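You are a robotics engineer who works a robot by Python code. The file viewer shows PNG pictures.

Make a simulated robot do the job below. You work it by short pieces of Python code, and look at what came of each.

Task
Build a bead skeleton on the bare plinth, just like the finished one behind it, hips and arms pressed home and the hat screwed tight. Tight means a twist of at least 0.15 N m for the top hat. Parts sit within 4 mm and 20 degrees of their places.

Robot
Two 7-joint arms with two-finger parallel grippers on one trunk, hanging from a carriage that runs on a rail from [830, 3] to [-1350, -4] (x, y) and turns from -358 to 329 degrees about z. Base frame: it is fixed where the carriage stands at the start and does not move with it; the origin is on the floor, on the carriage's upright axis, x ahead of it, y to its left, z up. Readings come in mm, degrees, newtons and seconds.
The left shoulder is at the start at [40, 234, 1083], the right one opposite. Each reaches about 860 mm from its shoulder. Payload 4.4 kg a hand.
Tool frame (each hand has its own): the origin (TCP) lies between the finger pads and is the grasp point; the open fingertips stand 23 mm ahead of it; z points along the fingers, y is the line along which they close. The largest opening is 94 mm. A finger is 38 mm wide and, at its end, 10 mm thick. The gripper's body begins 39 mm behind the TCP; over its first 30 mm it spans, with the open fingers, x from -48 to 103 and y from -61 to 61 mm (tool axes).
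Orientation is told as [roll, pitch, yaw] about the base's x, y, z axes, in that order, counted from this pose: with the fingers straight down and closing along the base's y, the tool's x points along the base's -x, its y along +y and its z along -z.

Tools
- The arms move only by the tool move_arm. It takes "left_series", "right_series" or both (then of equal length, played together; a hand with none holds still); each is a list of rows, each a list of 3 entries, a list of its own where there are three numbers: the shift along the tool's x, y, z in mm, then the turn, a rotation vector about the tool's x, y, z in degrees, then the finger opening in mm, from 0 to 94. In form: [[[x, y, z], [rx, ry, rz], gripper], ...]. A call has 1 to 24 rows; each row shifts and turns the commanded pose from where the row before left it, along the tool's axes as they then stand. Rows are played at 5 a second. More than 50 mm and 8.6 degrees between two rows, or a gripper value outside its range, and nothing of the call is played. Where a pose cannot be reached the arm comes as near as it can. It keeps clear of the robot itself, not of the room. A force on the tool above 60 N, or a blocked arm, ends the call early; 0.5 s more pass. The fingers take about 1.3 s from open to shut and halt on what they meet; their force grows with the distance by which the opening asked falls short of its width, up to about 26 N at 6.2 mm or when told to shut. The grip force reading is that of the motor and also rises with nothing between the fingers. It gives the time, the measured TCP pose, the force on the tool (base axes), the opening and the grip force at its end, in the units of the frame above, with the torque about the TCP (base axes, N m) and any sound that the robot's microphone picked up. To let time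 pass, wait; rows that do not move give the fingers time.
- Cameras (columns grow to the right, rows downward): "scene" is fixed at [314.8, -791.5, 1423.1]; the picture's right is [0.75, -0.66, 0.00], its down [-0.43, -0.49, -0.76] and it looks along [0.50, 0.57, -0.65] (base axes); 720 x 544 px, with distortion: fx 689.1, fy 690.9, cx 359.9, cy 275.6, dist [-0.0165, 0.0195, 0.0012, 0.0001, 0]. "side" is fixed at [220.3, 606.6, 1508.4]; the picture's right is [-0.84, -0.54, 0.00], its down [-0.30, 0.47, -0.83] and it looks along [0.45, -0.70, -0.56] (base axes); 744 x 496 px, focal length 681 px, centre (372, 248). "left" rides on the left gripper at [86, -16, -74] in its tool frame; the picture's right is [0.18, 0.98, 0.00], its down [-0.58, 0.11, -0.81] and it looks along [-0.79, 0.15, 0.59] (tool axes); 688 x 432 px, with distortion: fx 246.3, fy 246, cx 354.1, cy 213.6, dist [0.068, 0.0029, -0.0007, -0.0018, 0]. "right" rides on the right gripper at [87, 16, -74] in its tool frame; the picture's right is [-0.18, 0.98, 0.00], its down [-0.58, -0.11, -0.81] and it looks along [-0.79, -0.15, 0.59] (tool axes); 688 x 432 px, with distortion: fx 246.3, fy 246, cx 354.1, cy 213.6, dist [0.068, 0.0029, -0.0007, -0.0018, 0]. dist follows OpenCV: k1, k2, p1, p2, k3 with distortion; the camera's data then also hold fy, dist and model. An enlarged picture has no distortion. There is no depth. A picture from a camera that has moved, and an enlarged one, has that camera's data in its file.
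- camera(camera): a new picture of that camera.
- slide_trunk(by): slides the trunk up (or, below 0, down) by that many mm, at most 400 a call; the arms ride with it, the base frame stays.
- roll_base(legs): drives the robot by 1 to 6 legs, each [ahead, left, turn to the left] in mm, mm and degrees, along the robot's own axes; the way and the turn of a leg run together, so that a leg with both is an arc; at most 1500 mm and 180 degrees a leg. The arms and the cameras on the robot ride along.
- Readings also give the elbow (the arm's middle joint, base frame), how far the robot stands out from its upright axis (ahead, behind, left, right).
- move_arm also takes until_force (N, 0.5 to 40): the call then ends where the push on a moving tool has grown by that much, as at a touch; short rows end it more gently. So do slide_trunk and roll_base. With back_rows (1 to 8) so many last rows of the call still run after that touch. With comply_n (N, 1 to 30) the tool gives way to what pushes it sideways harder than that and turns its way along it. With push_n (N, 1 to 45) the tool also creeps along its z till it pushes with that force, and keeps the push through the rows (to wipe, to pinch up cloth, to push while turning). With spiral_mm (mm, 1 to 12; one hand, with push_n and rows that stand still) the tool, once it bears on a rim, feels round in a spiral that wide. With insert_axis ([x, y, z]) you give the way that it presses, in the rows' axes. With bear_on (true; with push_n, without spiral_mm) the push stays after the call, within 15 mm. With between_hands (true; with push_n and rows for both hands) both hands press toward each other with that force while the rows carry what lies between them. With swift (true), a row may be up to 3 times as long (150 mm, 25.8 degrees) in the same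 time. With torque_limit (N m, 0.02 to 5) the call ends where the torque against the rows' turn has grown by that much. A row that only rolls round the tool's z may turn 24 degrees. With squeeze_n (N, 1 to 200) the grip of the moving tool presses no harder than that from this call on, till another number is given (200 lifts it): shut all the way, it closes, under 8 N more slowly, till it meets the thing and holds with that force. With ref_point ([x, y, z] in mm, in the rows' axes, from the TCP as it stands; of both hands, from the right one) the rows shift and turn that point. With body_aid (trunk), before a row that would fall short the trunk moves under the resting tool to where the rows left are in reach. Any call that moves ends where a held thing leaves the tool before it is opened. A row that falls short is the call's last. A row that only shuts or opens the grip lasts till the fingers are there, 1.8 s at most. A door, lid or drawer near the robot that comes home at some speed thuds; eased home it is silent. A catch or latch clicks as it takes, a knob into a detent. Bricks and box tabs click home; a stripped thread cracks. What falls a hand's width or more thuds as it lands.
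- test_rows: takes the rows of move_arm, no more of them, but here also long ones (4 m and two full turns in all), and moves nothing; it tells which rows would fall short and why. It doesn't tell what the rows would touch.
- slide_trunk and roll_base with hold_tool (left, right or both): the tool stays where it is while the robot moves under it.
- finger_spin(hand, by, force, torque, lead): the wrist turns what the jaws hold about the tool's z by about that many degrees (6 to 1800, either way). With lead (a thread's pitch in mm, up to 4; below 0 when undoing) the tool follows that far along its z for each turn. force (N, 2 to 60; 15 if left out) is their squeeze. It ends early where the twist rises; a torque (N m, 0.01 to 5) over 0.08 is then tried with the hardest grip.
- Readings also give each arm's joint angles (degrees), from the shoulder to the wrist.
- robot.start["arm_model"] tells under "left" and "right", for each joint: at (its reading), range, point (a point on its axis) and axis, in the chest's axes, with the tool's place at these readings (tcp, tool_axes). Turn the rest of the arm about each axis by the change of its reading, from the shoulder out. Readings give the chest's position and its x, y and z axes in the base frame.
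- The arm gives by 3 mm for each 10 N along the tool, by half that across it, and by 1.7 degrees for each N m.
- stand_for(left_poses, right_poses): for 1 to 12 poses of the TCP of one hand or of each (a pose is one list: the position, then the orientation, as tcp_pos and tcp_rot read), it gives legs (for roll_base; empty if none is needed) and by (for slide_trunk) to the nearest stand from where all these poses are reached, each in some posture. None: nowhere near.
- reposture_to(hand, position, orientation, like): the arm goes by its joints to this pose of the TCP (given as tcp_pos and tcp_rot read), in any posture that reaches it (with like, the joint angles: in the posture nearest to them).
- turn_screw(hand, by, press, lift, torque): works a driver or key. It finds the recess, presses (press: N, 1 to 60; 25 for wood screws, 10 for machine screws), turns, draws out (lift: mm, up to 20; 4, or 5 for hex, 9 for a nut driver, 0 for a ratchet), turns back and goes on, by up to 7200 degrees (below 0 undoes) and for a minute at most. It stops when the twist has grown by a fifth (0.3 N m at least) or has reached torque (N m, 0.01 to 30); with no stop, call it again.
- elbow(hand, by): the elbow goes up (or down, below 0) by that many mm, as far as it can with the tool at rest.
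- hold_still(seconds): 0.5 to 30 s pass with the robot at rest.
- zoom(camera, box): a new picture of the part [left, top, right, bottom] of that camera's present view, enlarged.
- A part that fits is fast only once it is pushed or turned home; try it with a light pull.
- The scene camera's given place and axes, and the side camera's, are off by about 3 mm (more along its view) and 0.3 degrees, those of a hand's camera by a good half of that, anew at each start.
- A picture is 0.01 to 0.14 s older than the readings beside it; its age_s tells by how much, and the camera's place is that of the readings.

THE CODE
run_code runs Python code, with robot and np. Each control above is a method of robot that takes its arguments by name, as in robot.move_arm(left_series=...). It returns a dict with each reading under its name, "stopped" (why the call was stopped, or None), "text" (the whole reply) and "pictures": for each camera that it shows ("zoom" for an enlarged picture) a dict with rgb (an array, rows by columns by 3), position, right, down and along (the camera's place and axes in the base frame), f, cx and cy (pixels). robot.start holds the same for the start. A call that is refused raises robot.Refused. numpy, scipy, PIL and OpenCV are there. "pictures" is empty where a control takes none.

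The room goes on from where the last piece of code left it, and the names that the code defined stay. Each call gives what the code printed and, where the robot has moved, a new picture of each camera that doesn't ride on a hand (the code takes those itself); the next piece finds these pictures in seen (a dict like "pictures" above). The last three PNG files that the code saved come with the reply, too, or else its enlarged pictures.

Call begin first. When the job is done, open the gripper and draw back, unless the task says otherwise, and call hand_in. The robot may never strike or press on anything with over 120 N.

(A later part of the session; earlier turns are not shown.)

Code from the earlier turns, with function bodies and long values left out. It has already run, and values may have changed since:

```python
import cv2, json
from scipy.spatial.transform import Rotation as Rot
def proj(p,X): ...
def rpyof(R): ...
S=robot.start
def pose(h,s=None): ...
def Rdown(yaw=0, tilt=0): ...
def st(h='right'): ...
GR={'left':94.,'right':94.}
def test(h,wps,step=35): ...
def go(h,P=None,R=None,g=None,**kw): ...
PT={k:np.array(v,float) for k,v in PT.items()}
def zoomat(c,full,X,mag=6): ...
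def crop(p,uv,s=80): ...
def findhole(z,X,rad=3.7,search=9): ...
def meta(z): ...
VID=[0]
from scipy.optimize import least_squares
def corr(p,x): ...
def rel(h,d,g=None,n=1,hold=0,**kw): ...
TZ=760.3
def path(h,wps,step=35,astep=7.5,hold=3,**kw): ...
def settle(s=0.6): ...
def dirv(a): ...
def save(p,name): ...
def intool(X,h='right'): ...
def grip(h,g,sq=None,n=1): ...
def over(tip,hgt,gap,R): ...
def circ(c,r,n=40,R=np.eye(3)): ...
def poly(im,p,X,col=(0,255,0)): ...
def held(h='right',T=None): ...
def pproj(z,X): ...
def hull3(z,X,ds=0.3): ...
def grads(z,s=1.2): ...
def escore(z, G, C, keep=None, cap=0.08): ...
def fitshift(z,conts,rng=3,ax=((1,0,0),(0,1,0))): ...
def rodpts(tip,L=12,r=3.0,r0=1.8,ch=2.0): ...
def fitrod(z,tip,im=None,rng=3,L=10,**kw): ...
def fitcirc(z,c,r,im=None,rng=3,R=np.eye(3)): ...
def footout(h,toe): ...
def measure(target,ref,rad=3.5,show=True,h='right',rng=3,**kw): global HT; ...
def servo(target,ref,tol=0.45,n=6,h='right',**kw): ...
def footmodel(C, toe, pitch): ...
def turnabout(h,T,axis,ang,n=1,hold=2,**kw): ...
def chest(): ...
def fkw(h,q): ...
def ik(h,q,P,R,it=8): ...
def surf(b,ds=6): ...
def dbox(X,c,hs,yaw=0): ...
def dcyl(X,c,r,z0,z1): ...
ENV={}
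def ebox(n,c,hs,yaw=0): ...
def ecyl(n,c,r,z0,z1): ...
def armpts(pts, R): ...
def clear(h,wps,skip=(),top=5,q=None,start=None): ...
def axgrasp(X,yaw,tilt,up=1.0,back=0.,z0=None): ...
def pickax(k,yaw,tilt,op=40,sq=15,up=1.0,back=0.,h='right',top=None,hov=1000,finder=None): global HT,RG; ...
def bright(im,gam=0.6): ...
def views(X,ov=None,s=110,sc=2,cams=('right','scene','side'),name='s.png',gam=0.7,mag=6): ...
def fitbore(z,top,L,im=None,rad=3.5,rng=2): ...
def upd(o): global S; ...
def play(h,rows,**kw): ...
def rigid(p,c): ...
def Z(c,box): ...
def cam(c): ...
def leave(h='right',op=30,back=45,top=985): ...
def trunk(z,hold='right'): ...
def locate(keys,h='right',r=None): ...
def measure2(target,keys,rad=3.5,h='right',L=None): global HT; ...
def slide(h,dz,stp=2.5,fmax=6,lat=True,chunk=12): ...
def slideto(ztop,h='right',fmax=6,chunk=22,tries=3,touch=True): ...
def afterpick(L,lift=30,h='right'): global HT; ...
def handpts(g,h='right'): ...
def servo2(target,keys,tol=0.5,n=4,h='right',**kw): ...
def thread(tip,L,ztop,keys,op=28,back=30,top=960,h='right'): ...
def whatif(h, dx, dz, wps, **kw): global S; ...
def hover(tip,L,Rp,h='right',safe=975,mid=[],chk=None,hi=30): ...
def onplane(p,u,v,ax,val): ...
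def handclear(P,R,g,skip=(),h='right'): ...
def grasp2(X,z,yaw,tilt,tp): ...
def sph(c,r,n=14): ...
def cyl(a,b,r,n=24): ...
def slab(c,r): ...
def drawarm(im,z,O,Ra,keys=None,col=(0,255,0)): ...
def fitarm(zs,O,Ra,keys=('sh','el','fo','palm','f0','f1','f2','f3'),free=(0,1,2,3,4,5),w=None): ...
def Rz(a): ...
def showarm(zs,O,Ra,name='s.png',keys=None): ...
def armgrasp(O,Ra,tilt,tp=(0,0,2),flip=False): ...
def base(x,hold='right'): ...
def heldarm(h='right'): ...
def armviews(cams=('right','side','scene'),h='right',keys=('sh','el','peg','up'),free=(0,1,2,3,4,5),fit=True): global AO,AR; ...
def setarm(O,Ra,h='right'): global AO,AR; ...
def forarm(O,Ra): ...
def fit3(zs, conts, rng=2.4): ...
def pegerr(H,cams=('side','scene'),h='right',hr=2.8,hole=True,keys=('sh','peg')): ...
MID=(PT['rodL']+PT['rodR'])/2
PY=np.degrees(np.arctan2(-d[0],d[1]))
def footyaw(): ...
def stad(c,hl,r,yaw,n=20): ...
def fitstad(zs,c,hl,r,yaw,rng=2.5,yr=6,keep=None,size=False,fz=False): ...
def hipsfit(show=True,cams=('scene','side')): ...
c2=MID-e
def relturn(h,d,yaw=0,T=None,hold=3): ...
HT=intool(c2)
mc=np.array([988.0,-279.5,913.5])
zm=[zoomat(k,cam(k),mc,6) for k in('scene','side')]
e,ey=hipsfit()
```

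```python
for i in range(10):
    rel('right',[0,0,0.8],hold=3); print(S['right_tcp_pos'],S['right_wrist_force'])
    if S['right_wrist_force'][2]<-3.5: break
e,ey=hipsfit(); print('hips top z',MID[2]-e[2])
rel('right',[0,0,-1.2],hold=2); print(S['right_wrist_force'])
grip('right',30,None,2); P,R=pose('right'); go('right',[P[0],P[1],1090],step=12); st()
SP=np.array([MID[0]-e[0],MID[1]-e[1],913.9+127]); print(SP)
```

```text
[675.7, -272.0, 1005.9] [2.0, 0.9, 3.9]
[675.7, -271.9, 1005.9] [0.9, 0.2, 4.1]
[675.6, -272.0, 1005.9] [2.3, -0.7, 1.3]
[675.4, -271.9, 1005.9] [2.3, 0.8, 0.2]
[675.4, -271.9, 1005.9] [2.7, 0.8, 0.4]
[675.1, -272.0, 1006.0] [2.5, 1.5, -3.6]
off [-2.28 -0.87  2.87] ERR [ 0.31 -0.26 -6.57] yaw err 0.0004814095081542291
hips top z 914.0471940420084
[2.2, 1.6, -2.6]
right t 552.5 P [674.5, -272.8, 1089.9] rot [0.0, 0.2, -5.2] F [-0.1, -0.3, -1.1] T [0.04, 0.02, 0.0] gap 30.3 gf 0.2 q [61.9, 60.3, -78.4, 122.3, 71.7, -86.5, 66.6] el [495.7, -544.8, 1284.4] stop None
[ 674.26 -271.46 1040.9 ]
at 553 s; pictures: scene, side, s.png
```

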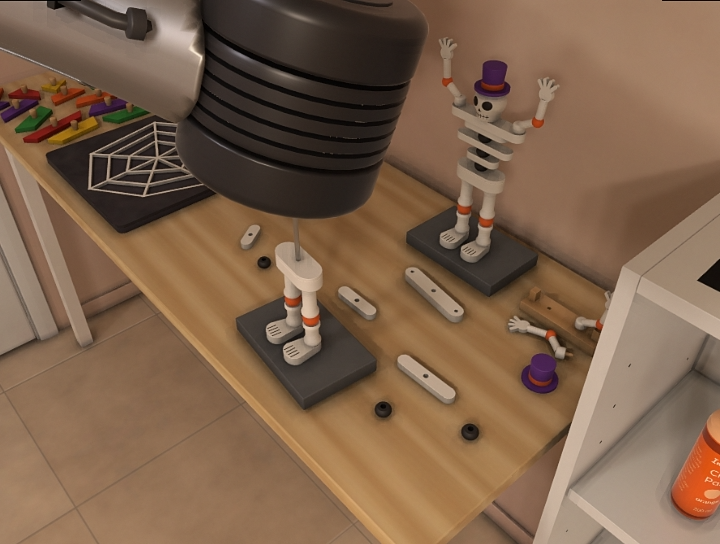

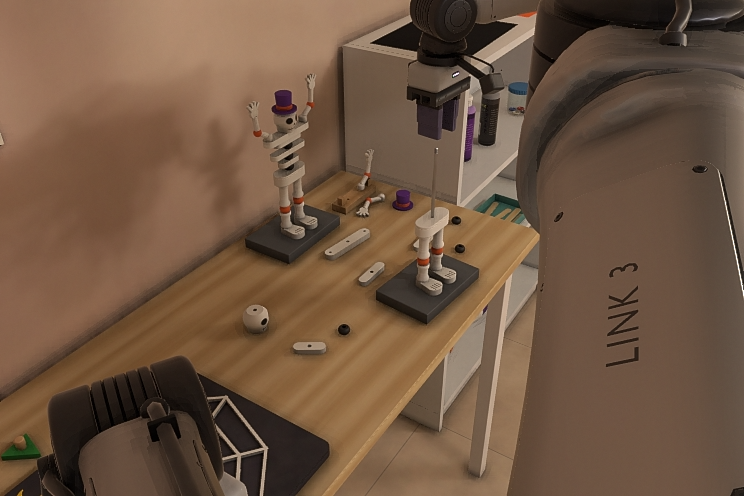

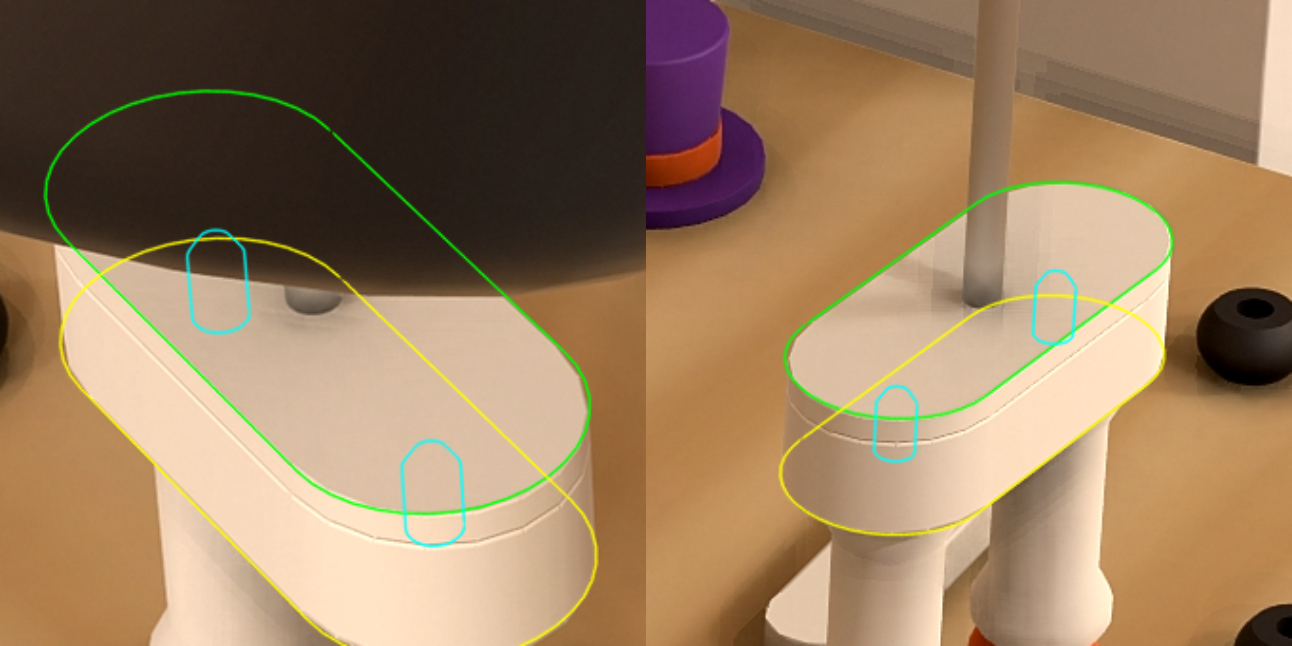

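```python
SP=np.array([674.7,-271.5,1040.9]); zs=[zoomat('side',cam('side'),SP,6),zoomat('right',cam('right'),SP,5)]
print(fitrod(zs[1],SP)[0]-SP); C=hull3(zs[0],rodpts(SP,10),.2); print(fitshift(zs[0],[(C,C[:,2]>SP[2]-2.2,1),(C,(C[:,2]<=SP[2]-2.2)&(C[:,2]>SP[2]-9.8),1)],2,ax=(zs[0]['right'],[0,0,1])))
ecyl('spine2',SP,3,914,SP[2]); ebox('hips2',[SP[0],SP[1],904],[16,38.5,10],PY); ebox('feet',[SP[0]-14,SP[1]+1.4,788],[26,37,6],PY)
for k in('bk1','bk2','bk3'): PT[k][2]=TZ+12
for k,yaw in (('bk2',185),('bk2',165),('bk3',165),('bk1',165)):
    Pg,Rg=axgrasp(PT[k],yaw,45); print(k,yaw,end=' ')
    whatif('right',0,-60,[([690,-300,1110],Rdown(90,20),36),([Pg[0],Pg[1],1100],Rg,36),(Pg,Rg,36)],skip=(k,'table'),top=4)
```

```text
[-0.8  -1.15  0.  ]
(array([-0.08, -0.05,  0.55]), np.float64(0.5155835697483926))
bk2 185 ikerr 0.0 q [  41.   64. -102.   94.  -30.  -31.  -63.] el [ 425. -557. 1169.] [('finger/plinth', 24), ('body/plinth', 26), ('finger/spine2', 29), ('body/table', 32)]
bk2 165 ikerr 0.0 q [  46.   60. -108.   97.  -16.  -49.  -57.] el [ 449. -544. 1164.] [('body/plinth', 19), ('finger/plinth', 20), ('finger/spine2', 29), ('body/table', 32)]
bk3 165 ikerr 0.0 q [ 44.  62. -99.  81. -14. -31. -61.] el [ 441. -549. 1166.] [('finger/ribL', 18), ('finger/spine2', 29), ('body/table', 32), ('body/bk2', 39)]
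bk1 165 ikerr 0.0 q [  57.   18. -119.   88.    8.  -76.  -54.] el [ 602. -320. 1107.] [('fore0/spine2', -5), ('fore/spine2', 4), ('finger/ribS', 16), ('finger/spine2', 29)]
at 553 s; pictures: 1039_zoom.png, 1041_zoom.png
```

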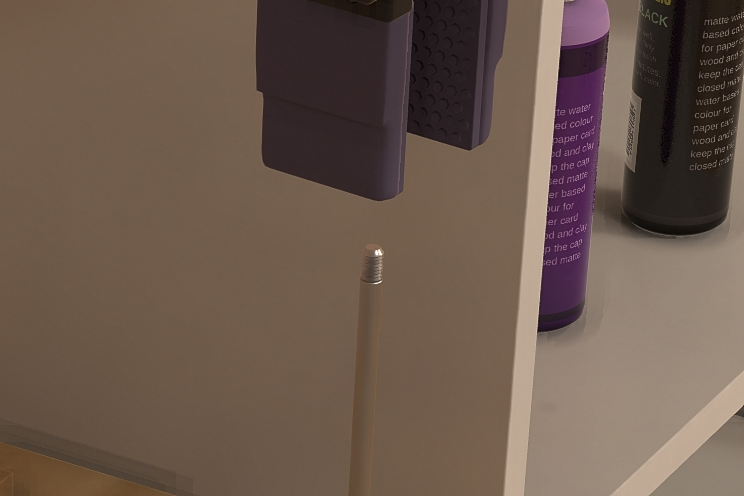

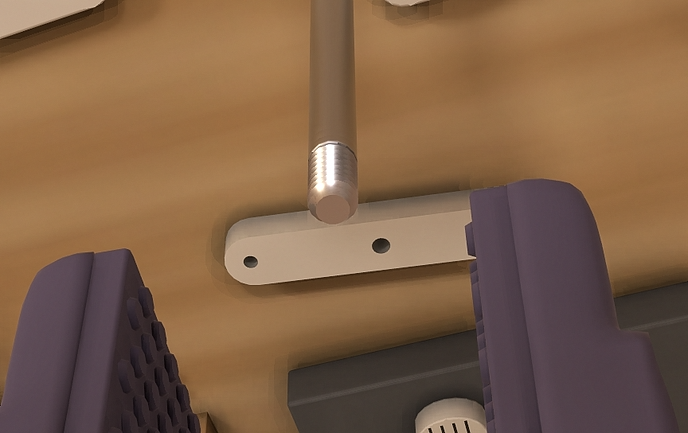

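```python
SP[2]=1041.4; ecyl('spine2',SP,3,914,SP[2])
P,R=pose('right'); path('right',[([P[0],P[1],1115],R,None),([690,-350,1120],Rdown(90,20),36)]); trunk(1330)
Pg,Rg=axgrasp(PT['bk2'],180,45)
w=[([Pg[0],Pg[1],1080],Rg,36)]; clear('right',w+[(Pg,Rg,36)],skip=('bk2','table')); print(test('right',w+[(Pg,Rg,36)]))
def beadfind(X,h='right'):
    z=zoomat(h,cam(h),X,4); C=hull3(z,np.vstack([circ(X-[0,0,6-6*s],10.25*np.sqrt(1-(s*.8)**2),40) for s in np.linspace(-1,1,7)]),.4)
    d,s=fitshift(z,[(C,None,1),(circ(X,3.5,61)[:-1],None,1)],3); return X+d
pickax('bk2',180,45,op=36,up=-0.5,hov=1080,finder=beadfind); afterpick(12)
```

```text
pos err [-1.5  0.5 -1.4]
chest [260.8, 0.0, 1331.0]
ikerr 0.0 q [  41.   62. -104.   92.  -28.  -35.  -59.] el [ 433. -548. 1172.] [('body/plinth', 23), ('finger/plinth', 25), ('body/table', 32), ('finger/ribL', 41), ('body/bk2', 47)]
every row is in reach
pos err [-1.64 -2.89  1.1 ]
right t 563.1 P [682.0, -411.0, 814.4] rot [-0.6, 45.3, 179.8] F [0.4, 0.5, -0.2] T [-0.02, 0.01, 0.02] gap 36.2 gf 0.0 q [43.0, 64.6, -103.1, 96.9, -24.7, -35.6, -63.4] el [426.6, -557.5, 1188.7] stop None
seen [-0.15  1.4   0.  ]
seen [-1.3 -0.4  0. ]
STOPPED stopped in row 3 (right hand): t
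right t 566.4 P [679.3, -413.1, 789.4] rot [0.0, 45.0, 179.6] F [-0.1, -0.3, 1.3] T [0.01, -0.03, -0.01] gap 36.2 gf 0.0 q [40.4, 61.8, -102.2, 92.5, -27.2, -35.3, -60.8] el [432.8, -552.5, 1168.2] stop None
right t 568.1 P [679.3, -413.0, 789.4] rot [-0.1, 45.0, 179.6] F [-0.8, 0.2, 0.1] T [0.01, 0.0, -0.02] gap 18.6 gf 15.2 q [40.4, 61.8, -102.2, 92.5, -27.2, -35.2, -60.7] el [432.8, -552.5, 1168.2] stop None
HT [-9.89 -0.06 14.29] 0.38711600500282617
pos err [-0.5  1.2 -1.6]
shift [-0.05 -0.1   0.  ] bore [  0.1   0.  -12. ] (np.float64(0.6048510202024597), np.float64(0.7884630061740607))
at 570 s; pictures: scene, side, z.png, b.png
```

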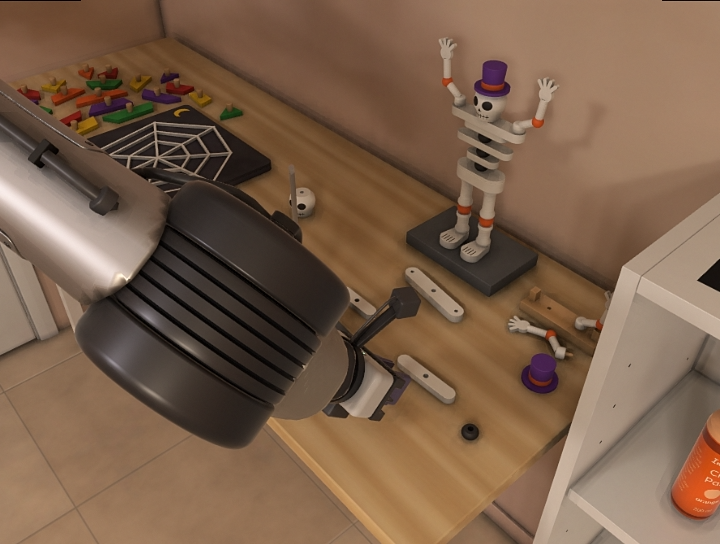

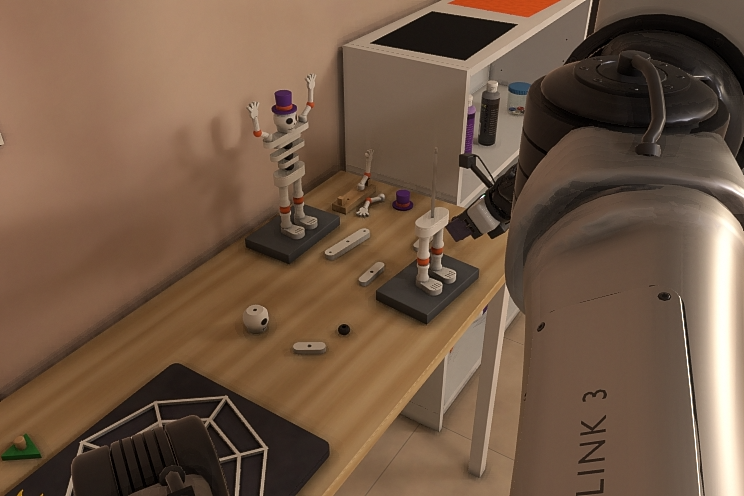

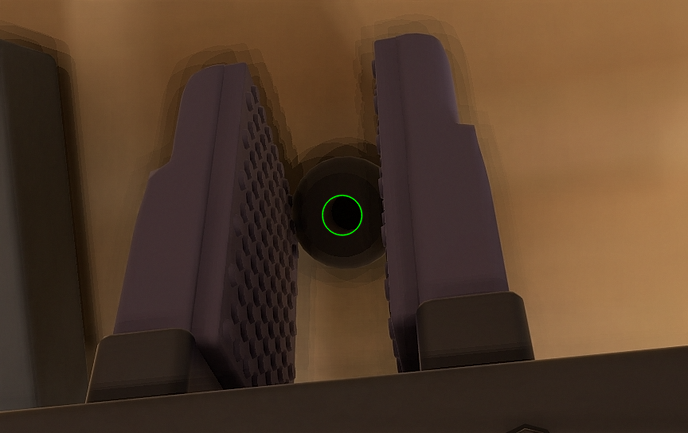

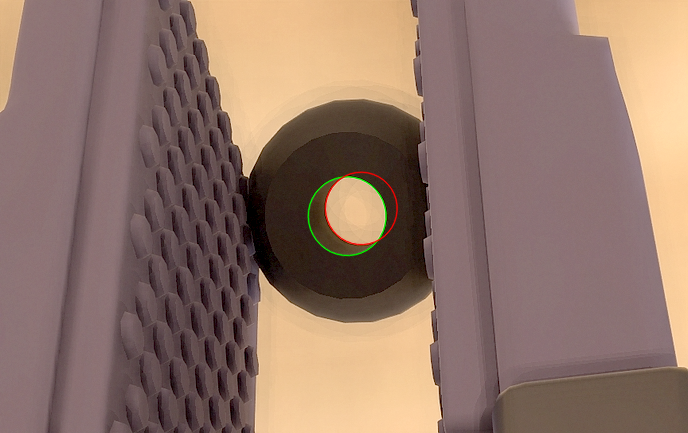

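```python
P,R=pose('right'); go('right',[P[0]+10,P[1],1000],step=25); trunk(1430)
Rp=Rdown(180+PY,45)
def hover(tip,L,Rp,h='right',safe=975,mid=[],chk=None,hi=25,gap=4):
    P,R=pose(h)
    w=([([P[0],P[1],safe],R,None)] if safe>P[2] else [])+mid+[(over(tip,L,hi,Rp),Rp,None),(over(tip,L,gap,Rp),Rp,None)]
    res=clear(h,w+([(over(tip,L,-chk,Rp),Rp,None)] if chk else []),skip=('table','spine2')); t=test(h,w); print(t)
    if 'every row' not in t or min(res.values())<4: raise Exception('check')
    path(h,w[:-1],step=25); go(h,*w[-1],step=6); st(h)
def measure3(tip,L,h='right',rng=3.4):
    global HT
    c=held(h); z=zoomat(h,cam(h),c,6); im=bright(z['rgb'])
    t,s1=fitcirc(z,c,3.5,im,1.5); HT=intool(t,h); b=t-[0,0,L]; poly(im,z,circ(b,3.5),(255,0,0))
    m=np.ones(z['rgb'].shape[:2],np.uint8)
    for cc in(t,b):
        mm=np.zeros_like(m); cv2.fillPoly(mm,[np.round(pproj(z,circ(cc,3.15))).astype(np.int32)],1); m&=mm
    G=grads(z); G=[g*m[...,None] for g in G]; best=np.zeros(3); Cs=[circ(tip,1.8,41)[:-1],circ(tip-[0,0,2],3.0,61)[:-1]]
    for rr,stp in((rng,0.2),(0.25,0.05)):
        a=np.arange(-rr,rr+1e-6,stp); D=best+np.stack(np.meshgrid(a,a,[0.]),-1).reshape(-1,3); sc=sum(escore(z,G,C[None]+D[:,None]) for C in Cs); best=D[np.argmax(sc)]
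    for C in Cs: poly(im,z,np.vstack([C,C[:1]])+best,(0,255,255))
    uv=pproj(z,t); save(np.hstack([cv2.resize(crop({'rgb':i},uv,90),None,fx=2.5,fy=2.5,interpolation=cv2.INTER_CUBIC) for i in(bright(z['rgb']),im)]),'z.png')
    e=tip+best-t; print('tip off',best[:2],'%.2f'%sc.max(),'hole',(t-c)[:2],'ERR',e); return e
hover(SP,12,Rp,safe=1100,chk=118)
e=measure3(SP,12); t=locate(['ribM','ribL','shC']); print(SP+t-held())
```

```text
chest [261.6, -0.1, 1428.8]
ikerr 0.0 q [  48.   53. -107.  112.  -11.  -64.  -70.] el [ 482. -517. 1258.] [('finger/hips2', 9), ('body/spine2', 10), ('cam/spine2', 13), ('finger/rodL', 15), ('finger/rodR', 15)]
every row is in reach
right t 579.2 P [672.5, -271.8, 1073.3] rot [0.0, 44.9, 174.8] F [0.2, 0.7, 0.4] T [0.03, 0.0, 0.01] gap 18.6 gf 14.8 q [58.7, 62.0, -104.0, 130.6, 2.0, -71.7, -80.3] el [472.0, -547.3, 1315.7] stop None
tip off [-0.9 -0.6] 0.44 hole [0.05 0.  ] ERR [ -1.77   0.02 -14.79]
  locate [-0.49  0.62 -0.02] [('ribM', 0.21), ('ribL', 0.28), ('shC', 0.24)]
[ -1.35   1.23 -14.81]
at 579 s; pictures: scene, side, z.png
```

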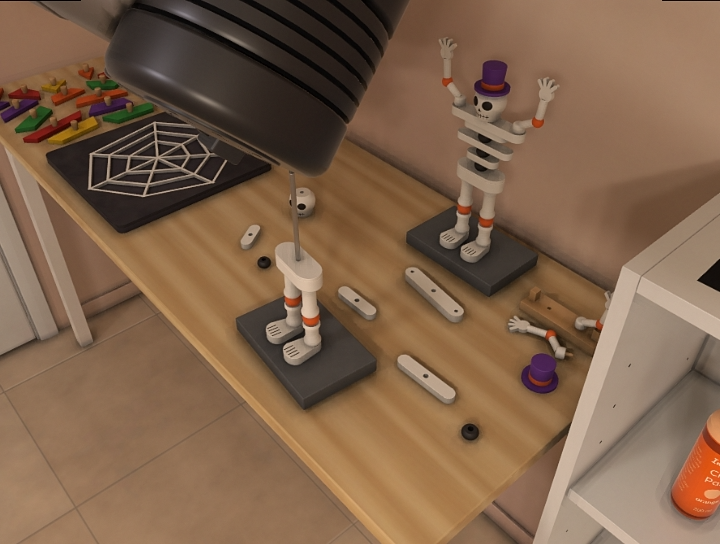

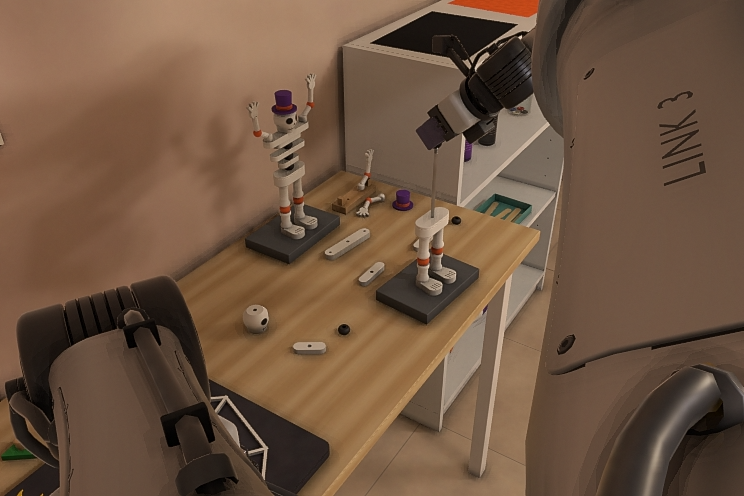

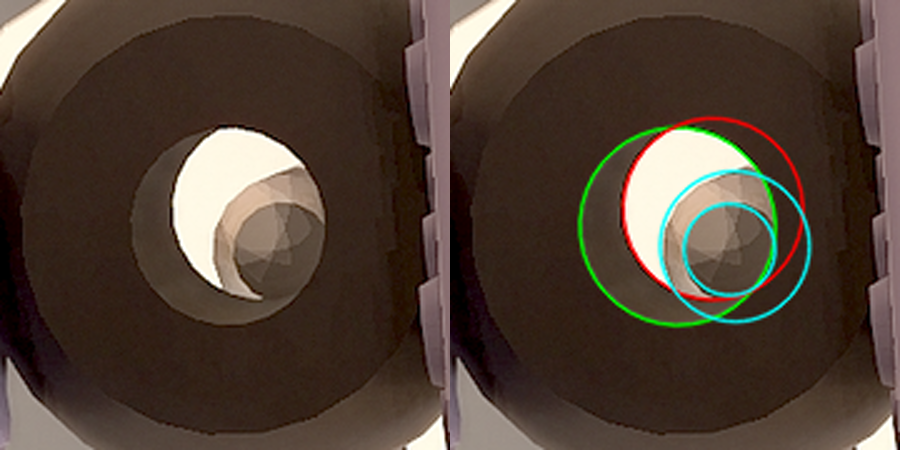

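```python
def servo3(tip,L,tol=0.5,n=5,h='right'):
    for i in range(n):
        e=measure3(tip,L,h); m=np.linalg.norm(e[:2])
        if m<tol: return e
        if i==n-1: 
            if m<1.2: rel(h,[.5*e[0],.5*e[1],0],hold=1); return e*[.5,.5,1]
            return e
        k=0.85 if m>1.6 else 0.55
        rel(h,[k*e[0],k*e[1],0],hold=3)
def thread3(L,ztop,h='right',op=28,back=35,top=1110,touch=True):
    e=servo3(SP,L,h=h); ok=False
    if np.linalg.norm(e[:2])<0.8:
        ok=slide(h,held(h)[2]-L-SP[2]+11,stp=1.3,fmax=5,chunk=20)
        if ok: ok=slideto(ztop,h=h,fmax=5,touch=touch)
        if ok and op: leave(h,op=op,back=back,top=top)
    print('threaded',ok); return ok
thread3(12,926+3,touch=False)
V=views([675,-272,950],cams=('side',),s=200,sc=2,gam=.9)
```

```text
tip off [-0.9 -0.6] 0.44 hole [0. 0.] ERR [ -1.77   0.02 -14.79]
tip off [-1.25 -1.05] 0.64 hole [0. 0.] ERR [ -0.52   0.07 -14.69]
tip off [-1.25 -1.  ] 0.61 hole [0. 0.] ERR [ -0.52   0.02 -14.69]
tip off [-1.6 -1. ] 0.49 hole [0. 0.] ERR [  0.23  -0.58 -15.09]
tip off [-1.5 -0.5] 0.58 hole [0. 0.] ERR [ -0.27  -0.18 -14.89]
[ 672.8 -272.3 1041.7] [ 0.4 -0.6 -0.1] [0.02, -0.01, 0.03] 
[ 672.4 -272.7 1020.1] [0.7, 0.3, -0.3] [0.03, 0.01, 0.0] 
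[ 673.1 -272.8  999.2] [0.0, 0.2, -0.1] [0.01, 0.01, 0.02] 
[ 673.7 -271.1  978.2] [0.0, -0.3, -0.3] [0.0, -0.02, 0.01] 
[ 672.6 -272.6  955.8] [-0.3, -0.4, 0.3] [0.01, -0.04, 0.01] 
[ 672.5 -271.6  932.9] [-0.5, 0.2, 0.5] [-0.01, 0.01, -0.03] 
[ 673.  -271.8  930. ] [0.4, 0.6, 0.3] [0.01, -0.02, -0.02] 
threaded True
at 604 s; pictures: scene, side, z.png, s.png
```

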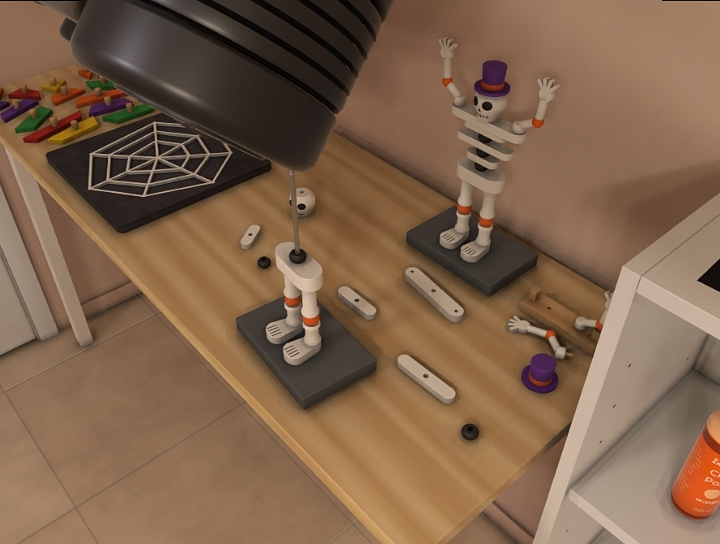

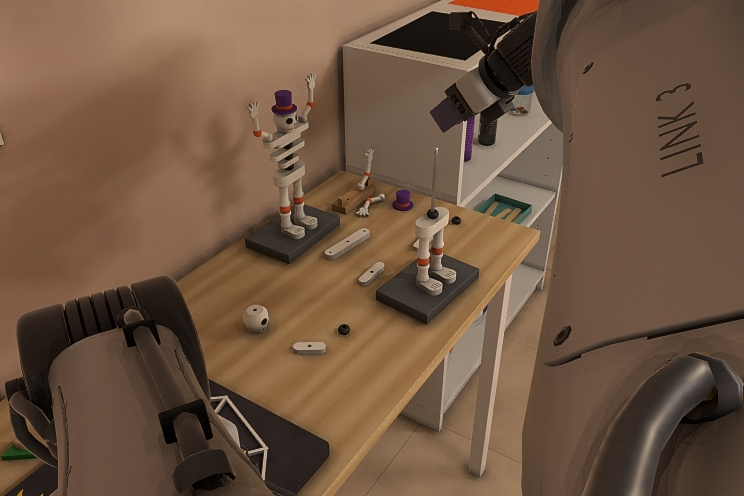

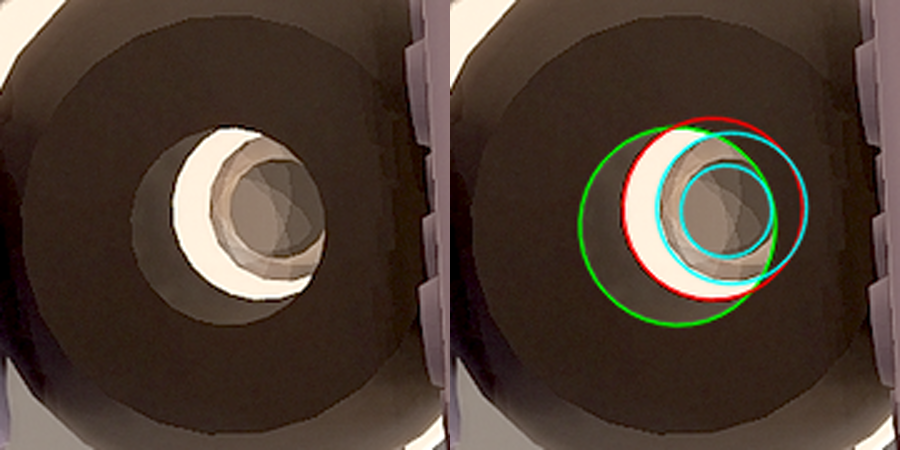

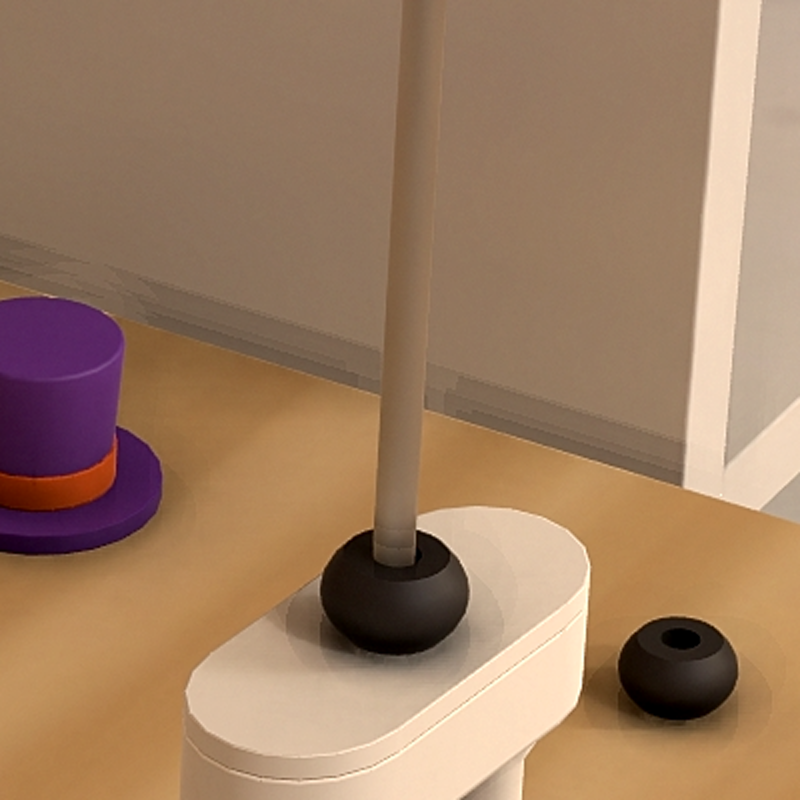

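```python
ecyl('stack',SP,10.3,914,926)
path('right',[([660,-480,1130],Rp,None)]); st(); st('left')
fsn=cam('scene'); fs=cam('side')
RIB={}
for k,hl_,yw in(('ribS',26,33),('ribM',36,90),('ribL',46,91.7),('shC',59,82.3)):
    zs=[zoomat('scene',fsn,PT[k],6),zoomat('side',fs,PT[k],6)]
    if k in('ribL',): zs=zs[:1]
    c_,y_,a_,b_=fitstad(zs,PT[k],hl_,9,yw,size=True); RIB[k]=(y_,a_,b_); print(k,c_-PT[k],y_,a_,b_)
for yaw,fin in((33,84.6),(-147,84.6),(123,174.6)):
    Pg,Rg=axgrasp(PT['ribS'],yaw,45); Rf=Rdown(fin,45); Pf=np.array([SP[0],SP[1],926])-Rf@np.array([-19,0,23])
    w=[([600,300,1050],Rdown(yaw/2,20),34),([Pg[0],Pg[1],950],Rg,34),(Pg,Rg,34)]
    print(yaw,'pick',end=' '); whatif('left',0,-210,w,skip=('ribS','table'),top=3)
    print(fin,'place',end=' '); whatif('left',0,-30,[([600,200,1100],Rdown(fin/2,20),20),(Pf+[0,0,150],Rf,20)],top=3)
    print(fin,'place',end=' '); whatif('left',0,-30,[([600,200,1100],Rdown(fin/2,20),20),(Pf+[0,0,150],Rf,20),(Pf,Rf,20)],top=3,skip=('stack',))
```

```text
right t 606.4 P [660.7, -479.8, 1130.1] rot [0.1, 44.9, 174.7] F [-0.6, -0.2, -0.9] T [-0.01, 0.0, -0.01] gap 27.6 gf 0.2 q [60.8, 93.5, -97.8, 124.2, 14.0, -35.7, -98.6] el [309.8, -607.2, 1422.8] stop None
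left t 606.4 P [458.9, 469.8, 1118.2] rot [0.0, -0.1, 0.2] F [-0.2, -0.8, 0.0] T [0.01, 0.02, 0.01] gap 94.1 gf 0.1 q [90.2, 111.5, -122.8, 136.6, 65.0, -68.3, 29.9] el [186.4, 594.9, 1408.7] stop None
ribS [-0.02 -0.09  0.  ] 33.68722534348898 26.01225941040017 9.064127206126987
ribM [0.04 0.02 0.  ] 90.00170169025974 35.98666020403712 9.009915967626615
ribL [0.2  0.06 0.  ] 91.80892618735018 45.956614135584005 9.0783172743971
shC [0.1  0.09 0.  ] 82.34583652161972 59.61463133471483 10.987154679483812
33 pick ikerr 0.3 q [ 62.   4. -95.  47. 118. -80.  67.] el [ 632.  234. 1043.] [('body/skull', 13), ('finger/bk1', 27), ('body/table', 32)]
84.6 place ikerr 0.3 q [ 71.  -6. -97.  80.  80. -37. 169.] el [ 649.  167. 1276.] [('finger/spine2', 35), ('body/spine2', 87), ('finger/stack', 150)]
84.6 place ikerr 0.3 q [  58.  -11. -105.   59.   90.  -27.  146.] el [ 603.  135. 1201.] [('finger/spine2', 7), ('body/spine2', 10), ('finger/hips2', 12)]
-147 pick ikerr 5.4 q [  71.   -4. -121.   80.   39.  -90.  -43.] el [ 647.  185. 1083.] [('finger/bk1', 25), ('body/bk1', 27), ('body/table', 32)]
84.6 place ikerr 0.3 q [ 71.  -6. -97.  80.  80. -37. 169.] el [ 649.  167. 1276.] [('finger/spine2', 35), ('body/spine2', 87), ('finger/stack', 150)]
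84.6 place ikerr 0.3 q [  58.  -11. -105.   59.   90.  -27.  146.] el [ 603.  135. 1201.] [('finger/spine2', 7), ('body/spine2', 10), ('finger/hips2', 12)]
123 pick ikerr 0.3 q [ 25.  15. -51.  93.  35. -52. 171.] el [472. 313. 895.] [('finger/bk1', 27), ('body/table', 32), ('body/ribS', 49)]
174.6 place ikerr 293.9 q [ -5. -23. -39.  89. -56. -74. 172.] el [ 299.   72. 1063.] [('finger/spine2', 34), ('body/spine2', 87), ('wrist/spine2', 132)]
174.6 place ikerr 393.3 q [-14. -23. -33.  85. -44. -53. 172.] el [ 244.   74. 1066.] [('finger/spine2', 7), ('body/spine2', 10), ('finger/hips2', 12)]
at 606 s; pictures: scene, side, 1116_zoom.png, 1117_zoom.png, 1118_zoom.png
```

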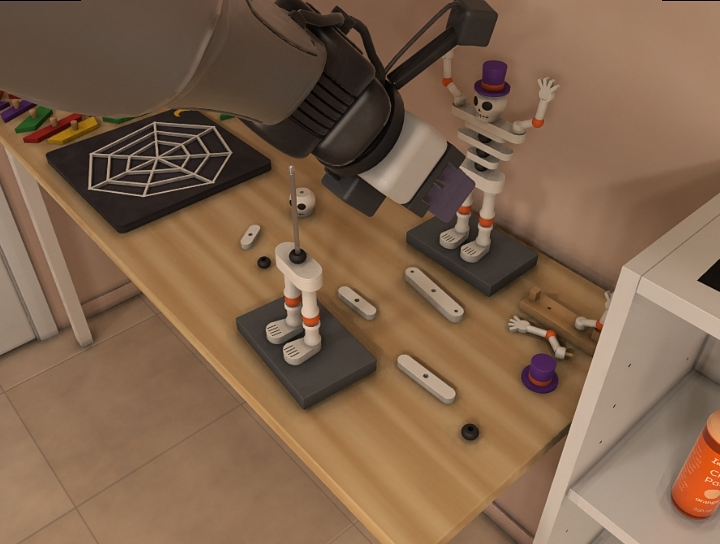

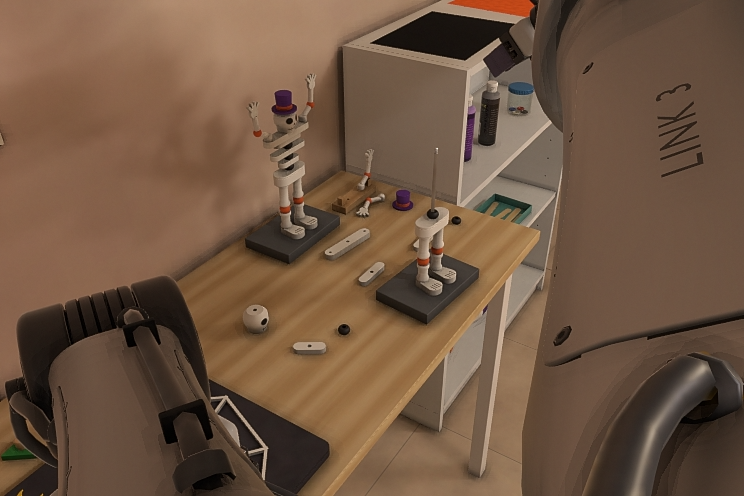

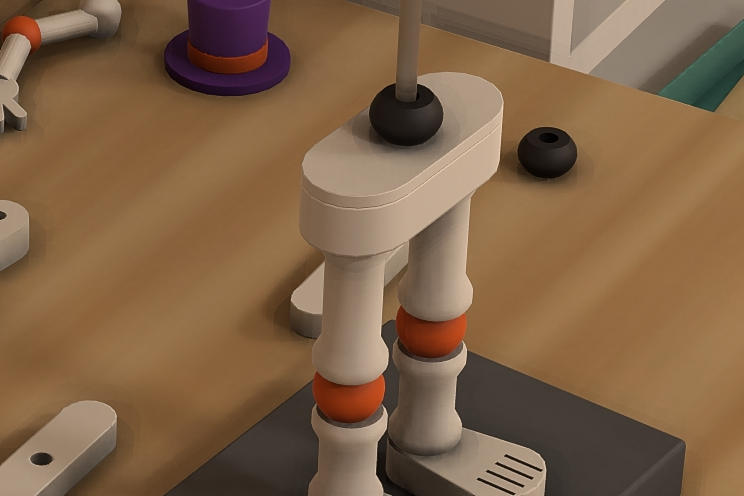

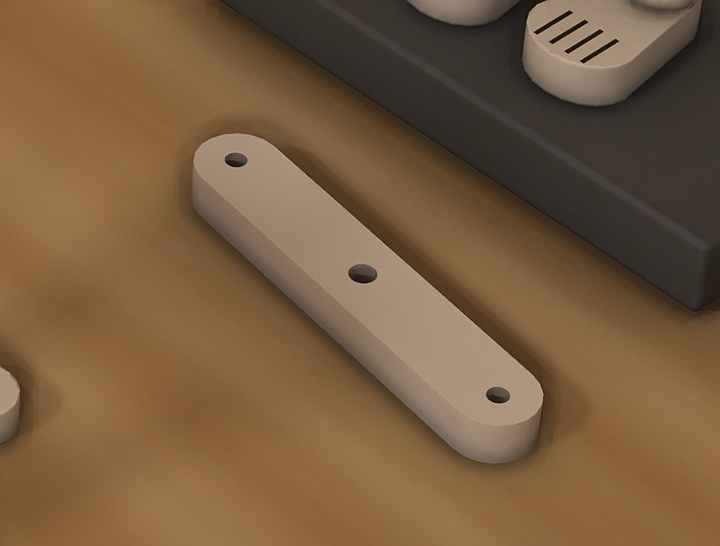

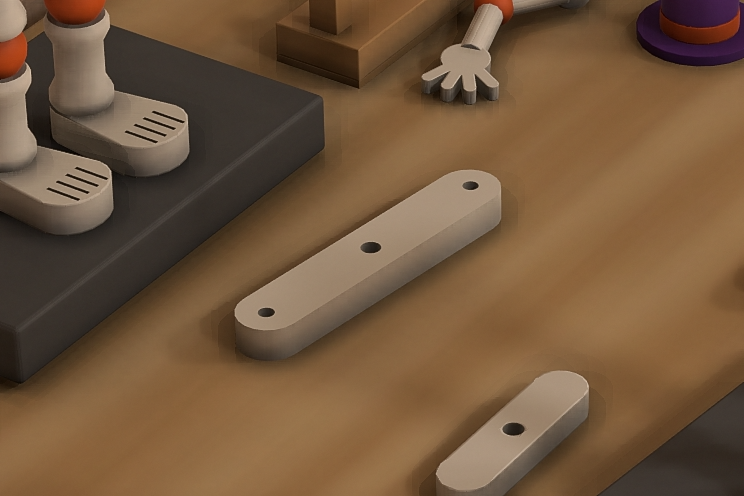

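```python
ebox('shC',[*PT['shC'][:2],TZ+6],[59.6,11,6],82.3)
for tl,bk in((45,0),(35,10)):
  for dz in(-60,-130,-200):
    Rf=Rdown(84.6,tl); Pf=np.array([SP[0],SP[1],926])+bk*dirv(84.6)-Rf@np.array([-19,0,23])
    print(tl,dz,end=' '); whatif('left',0,dz,[([600,200,1100],Rdown(40,20),20),(Pf+[0,0,140],Rf,20)],top=1)
    print(tl,dz,end=' '); whatif('left',0,dz,[([600,200,1100],Rdown(40,20),20),(Pf+[0,0,140],Rf,20),(Pf,Rf,20)],top=2,skip=('stack','spine2'))
```

```text
45 -60 ikerr 0.3 q [ 71.  -6. -95.  82.  79. -40. 170.] el [ 650.  169. 1250.] [('finger/spine2', 26)]
45 -60 ikerr 0.3 q [  63.  -10. -107.   65.   89.  -27.  153.] el [ 620.  141. 1196.] [('body/spine2', 10), ('finger/hips2', 12)]
45 -130 ikerr 11.0 q [ 71.  -6. -83.  86.  76. -52. 172.] el [ 651.  170. 1182.] [('finger/spine2', 26)]
45 -130 ikerr 11.0 q [  70.   -8. -105.   75.   85.  -30.  165.] el [ 644.  156. 1170.] [('body/spine2', 10), ('finger/hips2', 12)]
45 -200 ikerr 7.6 q [ 102.   -7. -106.   88.  108.  -29.  172.] el [ 663.  161. 1296.] [('finger/spine2', 26)]
45 -200 ikerr 7.6 q [  87.  -10. -114.   82.   97.  -22.  171.] el [ 664.  146. 1199.] [('body/spine2', 10), ('finger/hips2', 12)]
35 -60 ikerr 0.0 q [ 72.  -8. -93.  80.  77. -52. 172.] el [ 649.  154. 1256.] [('finger/spine2', 27)]
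35 -60 ikerr 0.3 q [  67.  -13. -111.   65.   86.  -33.  162.] el [ 626.  123. 1221.] [('body/spine2', 7), ('finger/hips2', 12)]
35 -130 ikerr 11.0 q [ 69.  -9. -78.  84.  72. -67. 172.] el [ 644.  150. 1174.] [('finger/spine2', 27)]
35 -130 ikerr 11.0 q [  69.  -10. -100.   74.   78.  -44.  168.] el [ 638.  145. 1163.] [('body/spine2', 7), ('finger/hips2', 12)]
35 -200 ikerr 7.6 q [ 105.  -10. -106.   85.  111.  -39.  172.] el [ 656.  144. 1313.] [('finger/spine2', 27)]
35 -200 ikerr 7.6 q [  93.  -14. -117.   80.  103.  -28.  172.] el [ 659.  122. 1233.] [('body/spine2', 7), ('finger/hips2', 12)]
at 606 s; pictures: none, as the robot has not moved
```

```python
Pt=np.array([600,380,1130.]); Rt=Rdown(50,30)
path('left',[(Pt,Rt,34)]); st('left')
q=np.array(S['left_joint angles']); like=q.copy(); like[4]-=180; like[5]*=-1; like[6]-=180; print(like)
try:
    o=upd(robot.reposture_to(hand='left',position=Pt.tolist(),orientation=rpyof(Rt).tolist(),like=like.tolist())); settle(); st('left'); st()
except robot.Refused as ex: print('refused',ex)
```

```text
left t 608.7 P [601.8, 380.5, 1129.4] rot [-0.1, 30.2, 50.2] F [0.1, 0.2, 0.2] T [-0.01, -0.04, -0.02] gap 33.7 gf 0.0 q [92.1, 77.6, -120.7, 112.9, 111.2, -68.5, 74.2] el [407.3, 593.6, 1416.3] stop None
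[  92.1   77.6 -120.7  112.9  -68.8   68.5 -105.8]
left t 614.0 P [601.3, 379.3, 1129.6] rot [0.0, 30.2, 50.2] F [0.0, -0.2, -0.2] T [0.0, -0.02, -0.02] gap 33.7 gf 0.1 q [85.0, 78.5, -112.5, 113.4, -70.4, 70.0, -104.7] el [400.7, 598.2, 1409.7] stop None
right t 614.0 P [660.8, -479.4, 1130.0] rot [0.1, 44.9, 174.7] F [0.1, -0.8, 0.3] T [-0.03, 0.03, 0.01] gap 27.6 gf 0.0 q [61.6, 93.2, -99.0, 124.0, 13.4, -35.6, -98.1] el [308.9, -607.5, 1424.5] stop None
at 614 s; pictures: scene, side
```

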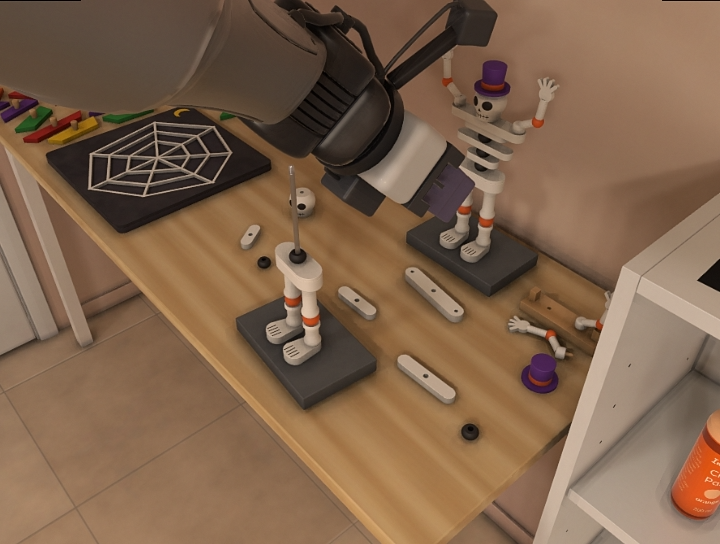

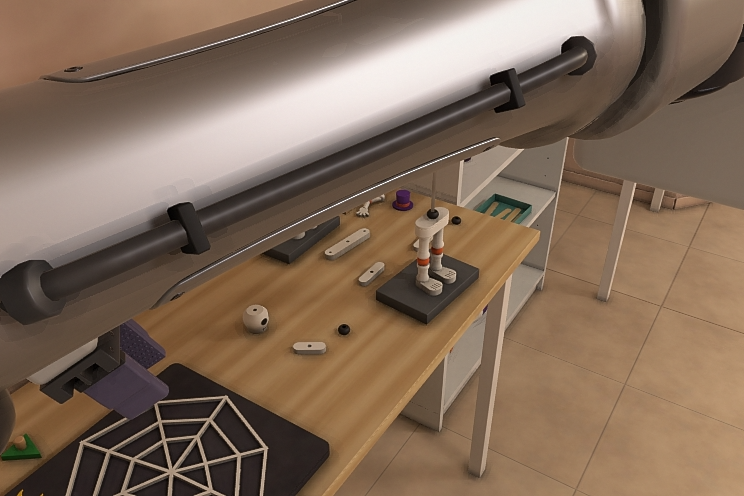

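```python
ENV['sidecam']=lambda X: np.linalg.norm(X-np.array([220,607,1508.]),axis=1)-35
ENV['scenecam']=lambda X: np.linalg.norm(X-np.array([315,-791,1423.]),axis=1)-35
upd(robot.slide_trunk(by=-200)); settle()
LO=[]
def collect2(h,keys):
    r=cam(h); n=0; VID[0]+=1
    for k in keys:
        d=PT[k]-r['position']; u,v=proj(r,PT[k])[0]
        if np.dot(d,r['along'])<0.4*np.linalg.norm(d) or (v>225 and 160<u<560) or np.linalg.norm(d)>480: continue
        z=zoomat(h,r,PT[k],6)
        if z is None: continue
        e=findhole(z,PT[k])
        if e is not None: LO.append((VID[0],k,meta(z),e[0][0],e[0][1])); n+=1
    print('got',n)
KL=['ribS','ribM','skull','shL','shC','shR','ribL']
for P_,R_ in [([760,60,930],Rdown(60,35)),([800,-90,930],Rdown(90,45)),([790,-60,900],Rdown(130,40)),([770,-60,920],Rdown(20,25)),([757,-27,880],Rdown(33,45))]:
    w=[(P_,R_,94)]; res=clear('left',w,top=2); t=test('left',w)
    if min(res.values())<20 or 'every' not in t: print('skip',t); continue
    path('left',w); collect2('left',KL)
vids=sorted({o[0] for o in LO})
def resl(x):
    vx=x[6:].reshape(-1,6); r=[]
    for vid,k,p,u,v in LO:
        q=corr(p,x[:6]+vx[vids.index(vid)]); d=PT[k]-q['position']; zz=d@q['along']
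        r+=[(d@q['right']-(u-q['cx'])/q['f']*zz)/0.12,(d@q['down']-(v-q['cy'])/q['f']*zz)/0.12]
    return np.r_[r,x[:6]/[2,2,3,.25,.25,.25],(vx/[.7,.7,.7,.07,.07,.07]).ravel()]
s=least_squares(resl,np.zeros(6+6*len(vids)),loss='soft_l1',f_scale=2); print(s.x[:6],s.x[6:].reshape(-1,6),np.abs(resl(s.x)[:2*len(LO)]).max()*.12); st('left')
```

```text
ikerr 0.0 q [  83.   29. -108.   90.  -59.   55.  -76.] el [ 637.  395. 1182.] [('finger/skull', 115), ('finger/web', 122)]
got 2
ikerr 0.0 q [  82.   14. -109.   81.  -64.   28.  -42.] el [ 667.  296. 1169.] [('finger/skull', 100), ('finger/web', 124)]
got 1
ikerr 1.2 q [ 104.   -3. -147.   96.    9.  -20.  -56.] el [ 669.  197. 1293.] [('finger/skull', 70), ('finger/bk1', 98)]
got 2
ikerr 0.0 q [  98.   -7. -138.   67.  -29.   60. -119.] el [ 670.  172. 1256.] [('finger/skull', 74), ('finger/bk1', 99)]
got 3
ikerr 0.0 q [  83.    6. -122.   63.  -32.   69. -115.] el [ 671.  250. 1165.] [('body/skull', 83), ('finger/skull', 87)]
got 1
[ 0.54  1.47 -0.65  0.11 -0.02  0.12] [[-0.28  0.23 -0.48 -0.   -0.02 -0.  ]
 [-0.77 -0.03  0.02  0.   -0.03 -0.02]
 [-0.21 -1.05  0.27  0.03 -0.01 -0.02]
 [ 1.16 -0.07  0.01  0.02  0.05  0.05]
 [ 0.34  1.14  0.13 -0.04  0.01 -0.  ]] 0.046047828369211175
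left t 629.4 P [755.9, -27.5, 881.2] rot [0.2, 45.2, 32.9] F [0.2, -0.1, 0.3] T [-0.02, 0.04, -0.01] gap 94.2 gf 0.0 q [82.2, 6.0, -120.9, 62.2, -32.5, 69.3, -114.4] el [672.1, 249.4, 1162.4] stop None
at 629 s; pictures: scene, side, 1145_zoom.png, 1146_zoom.png, 1150_zoom.png
```

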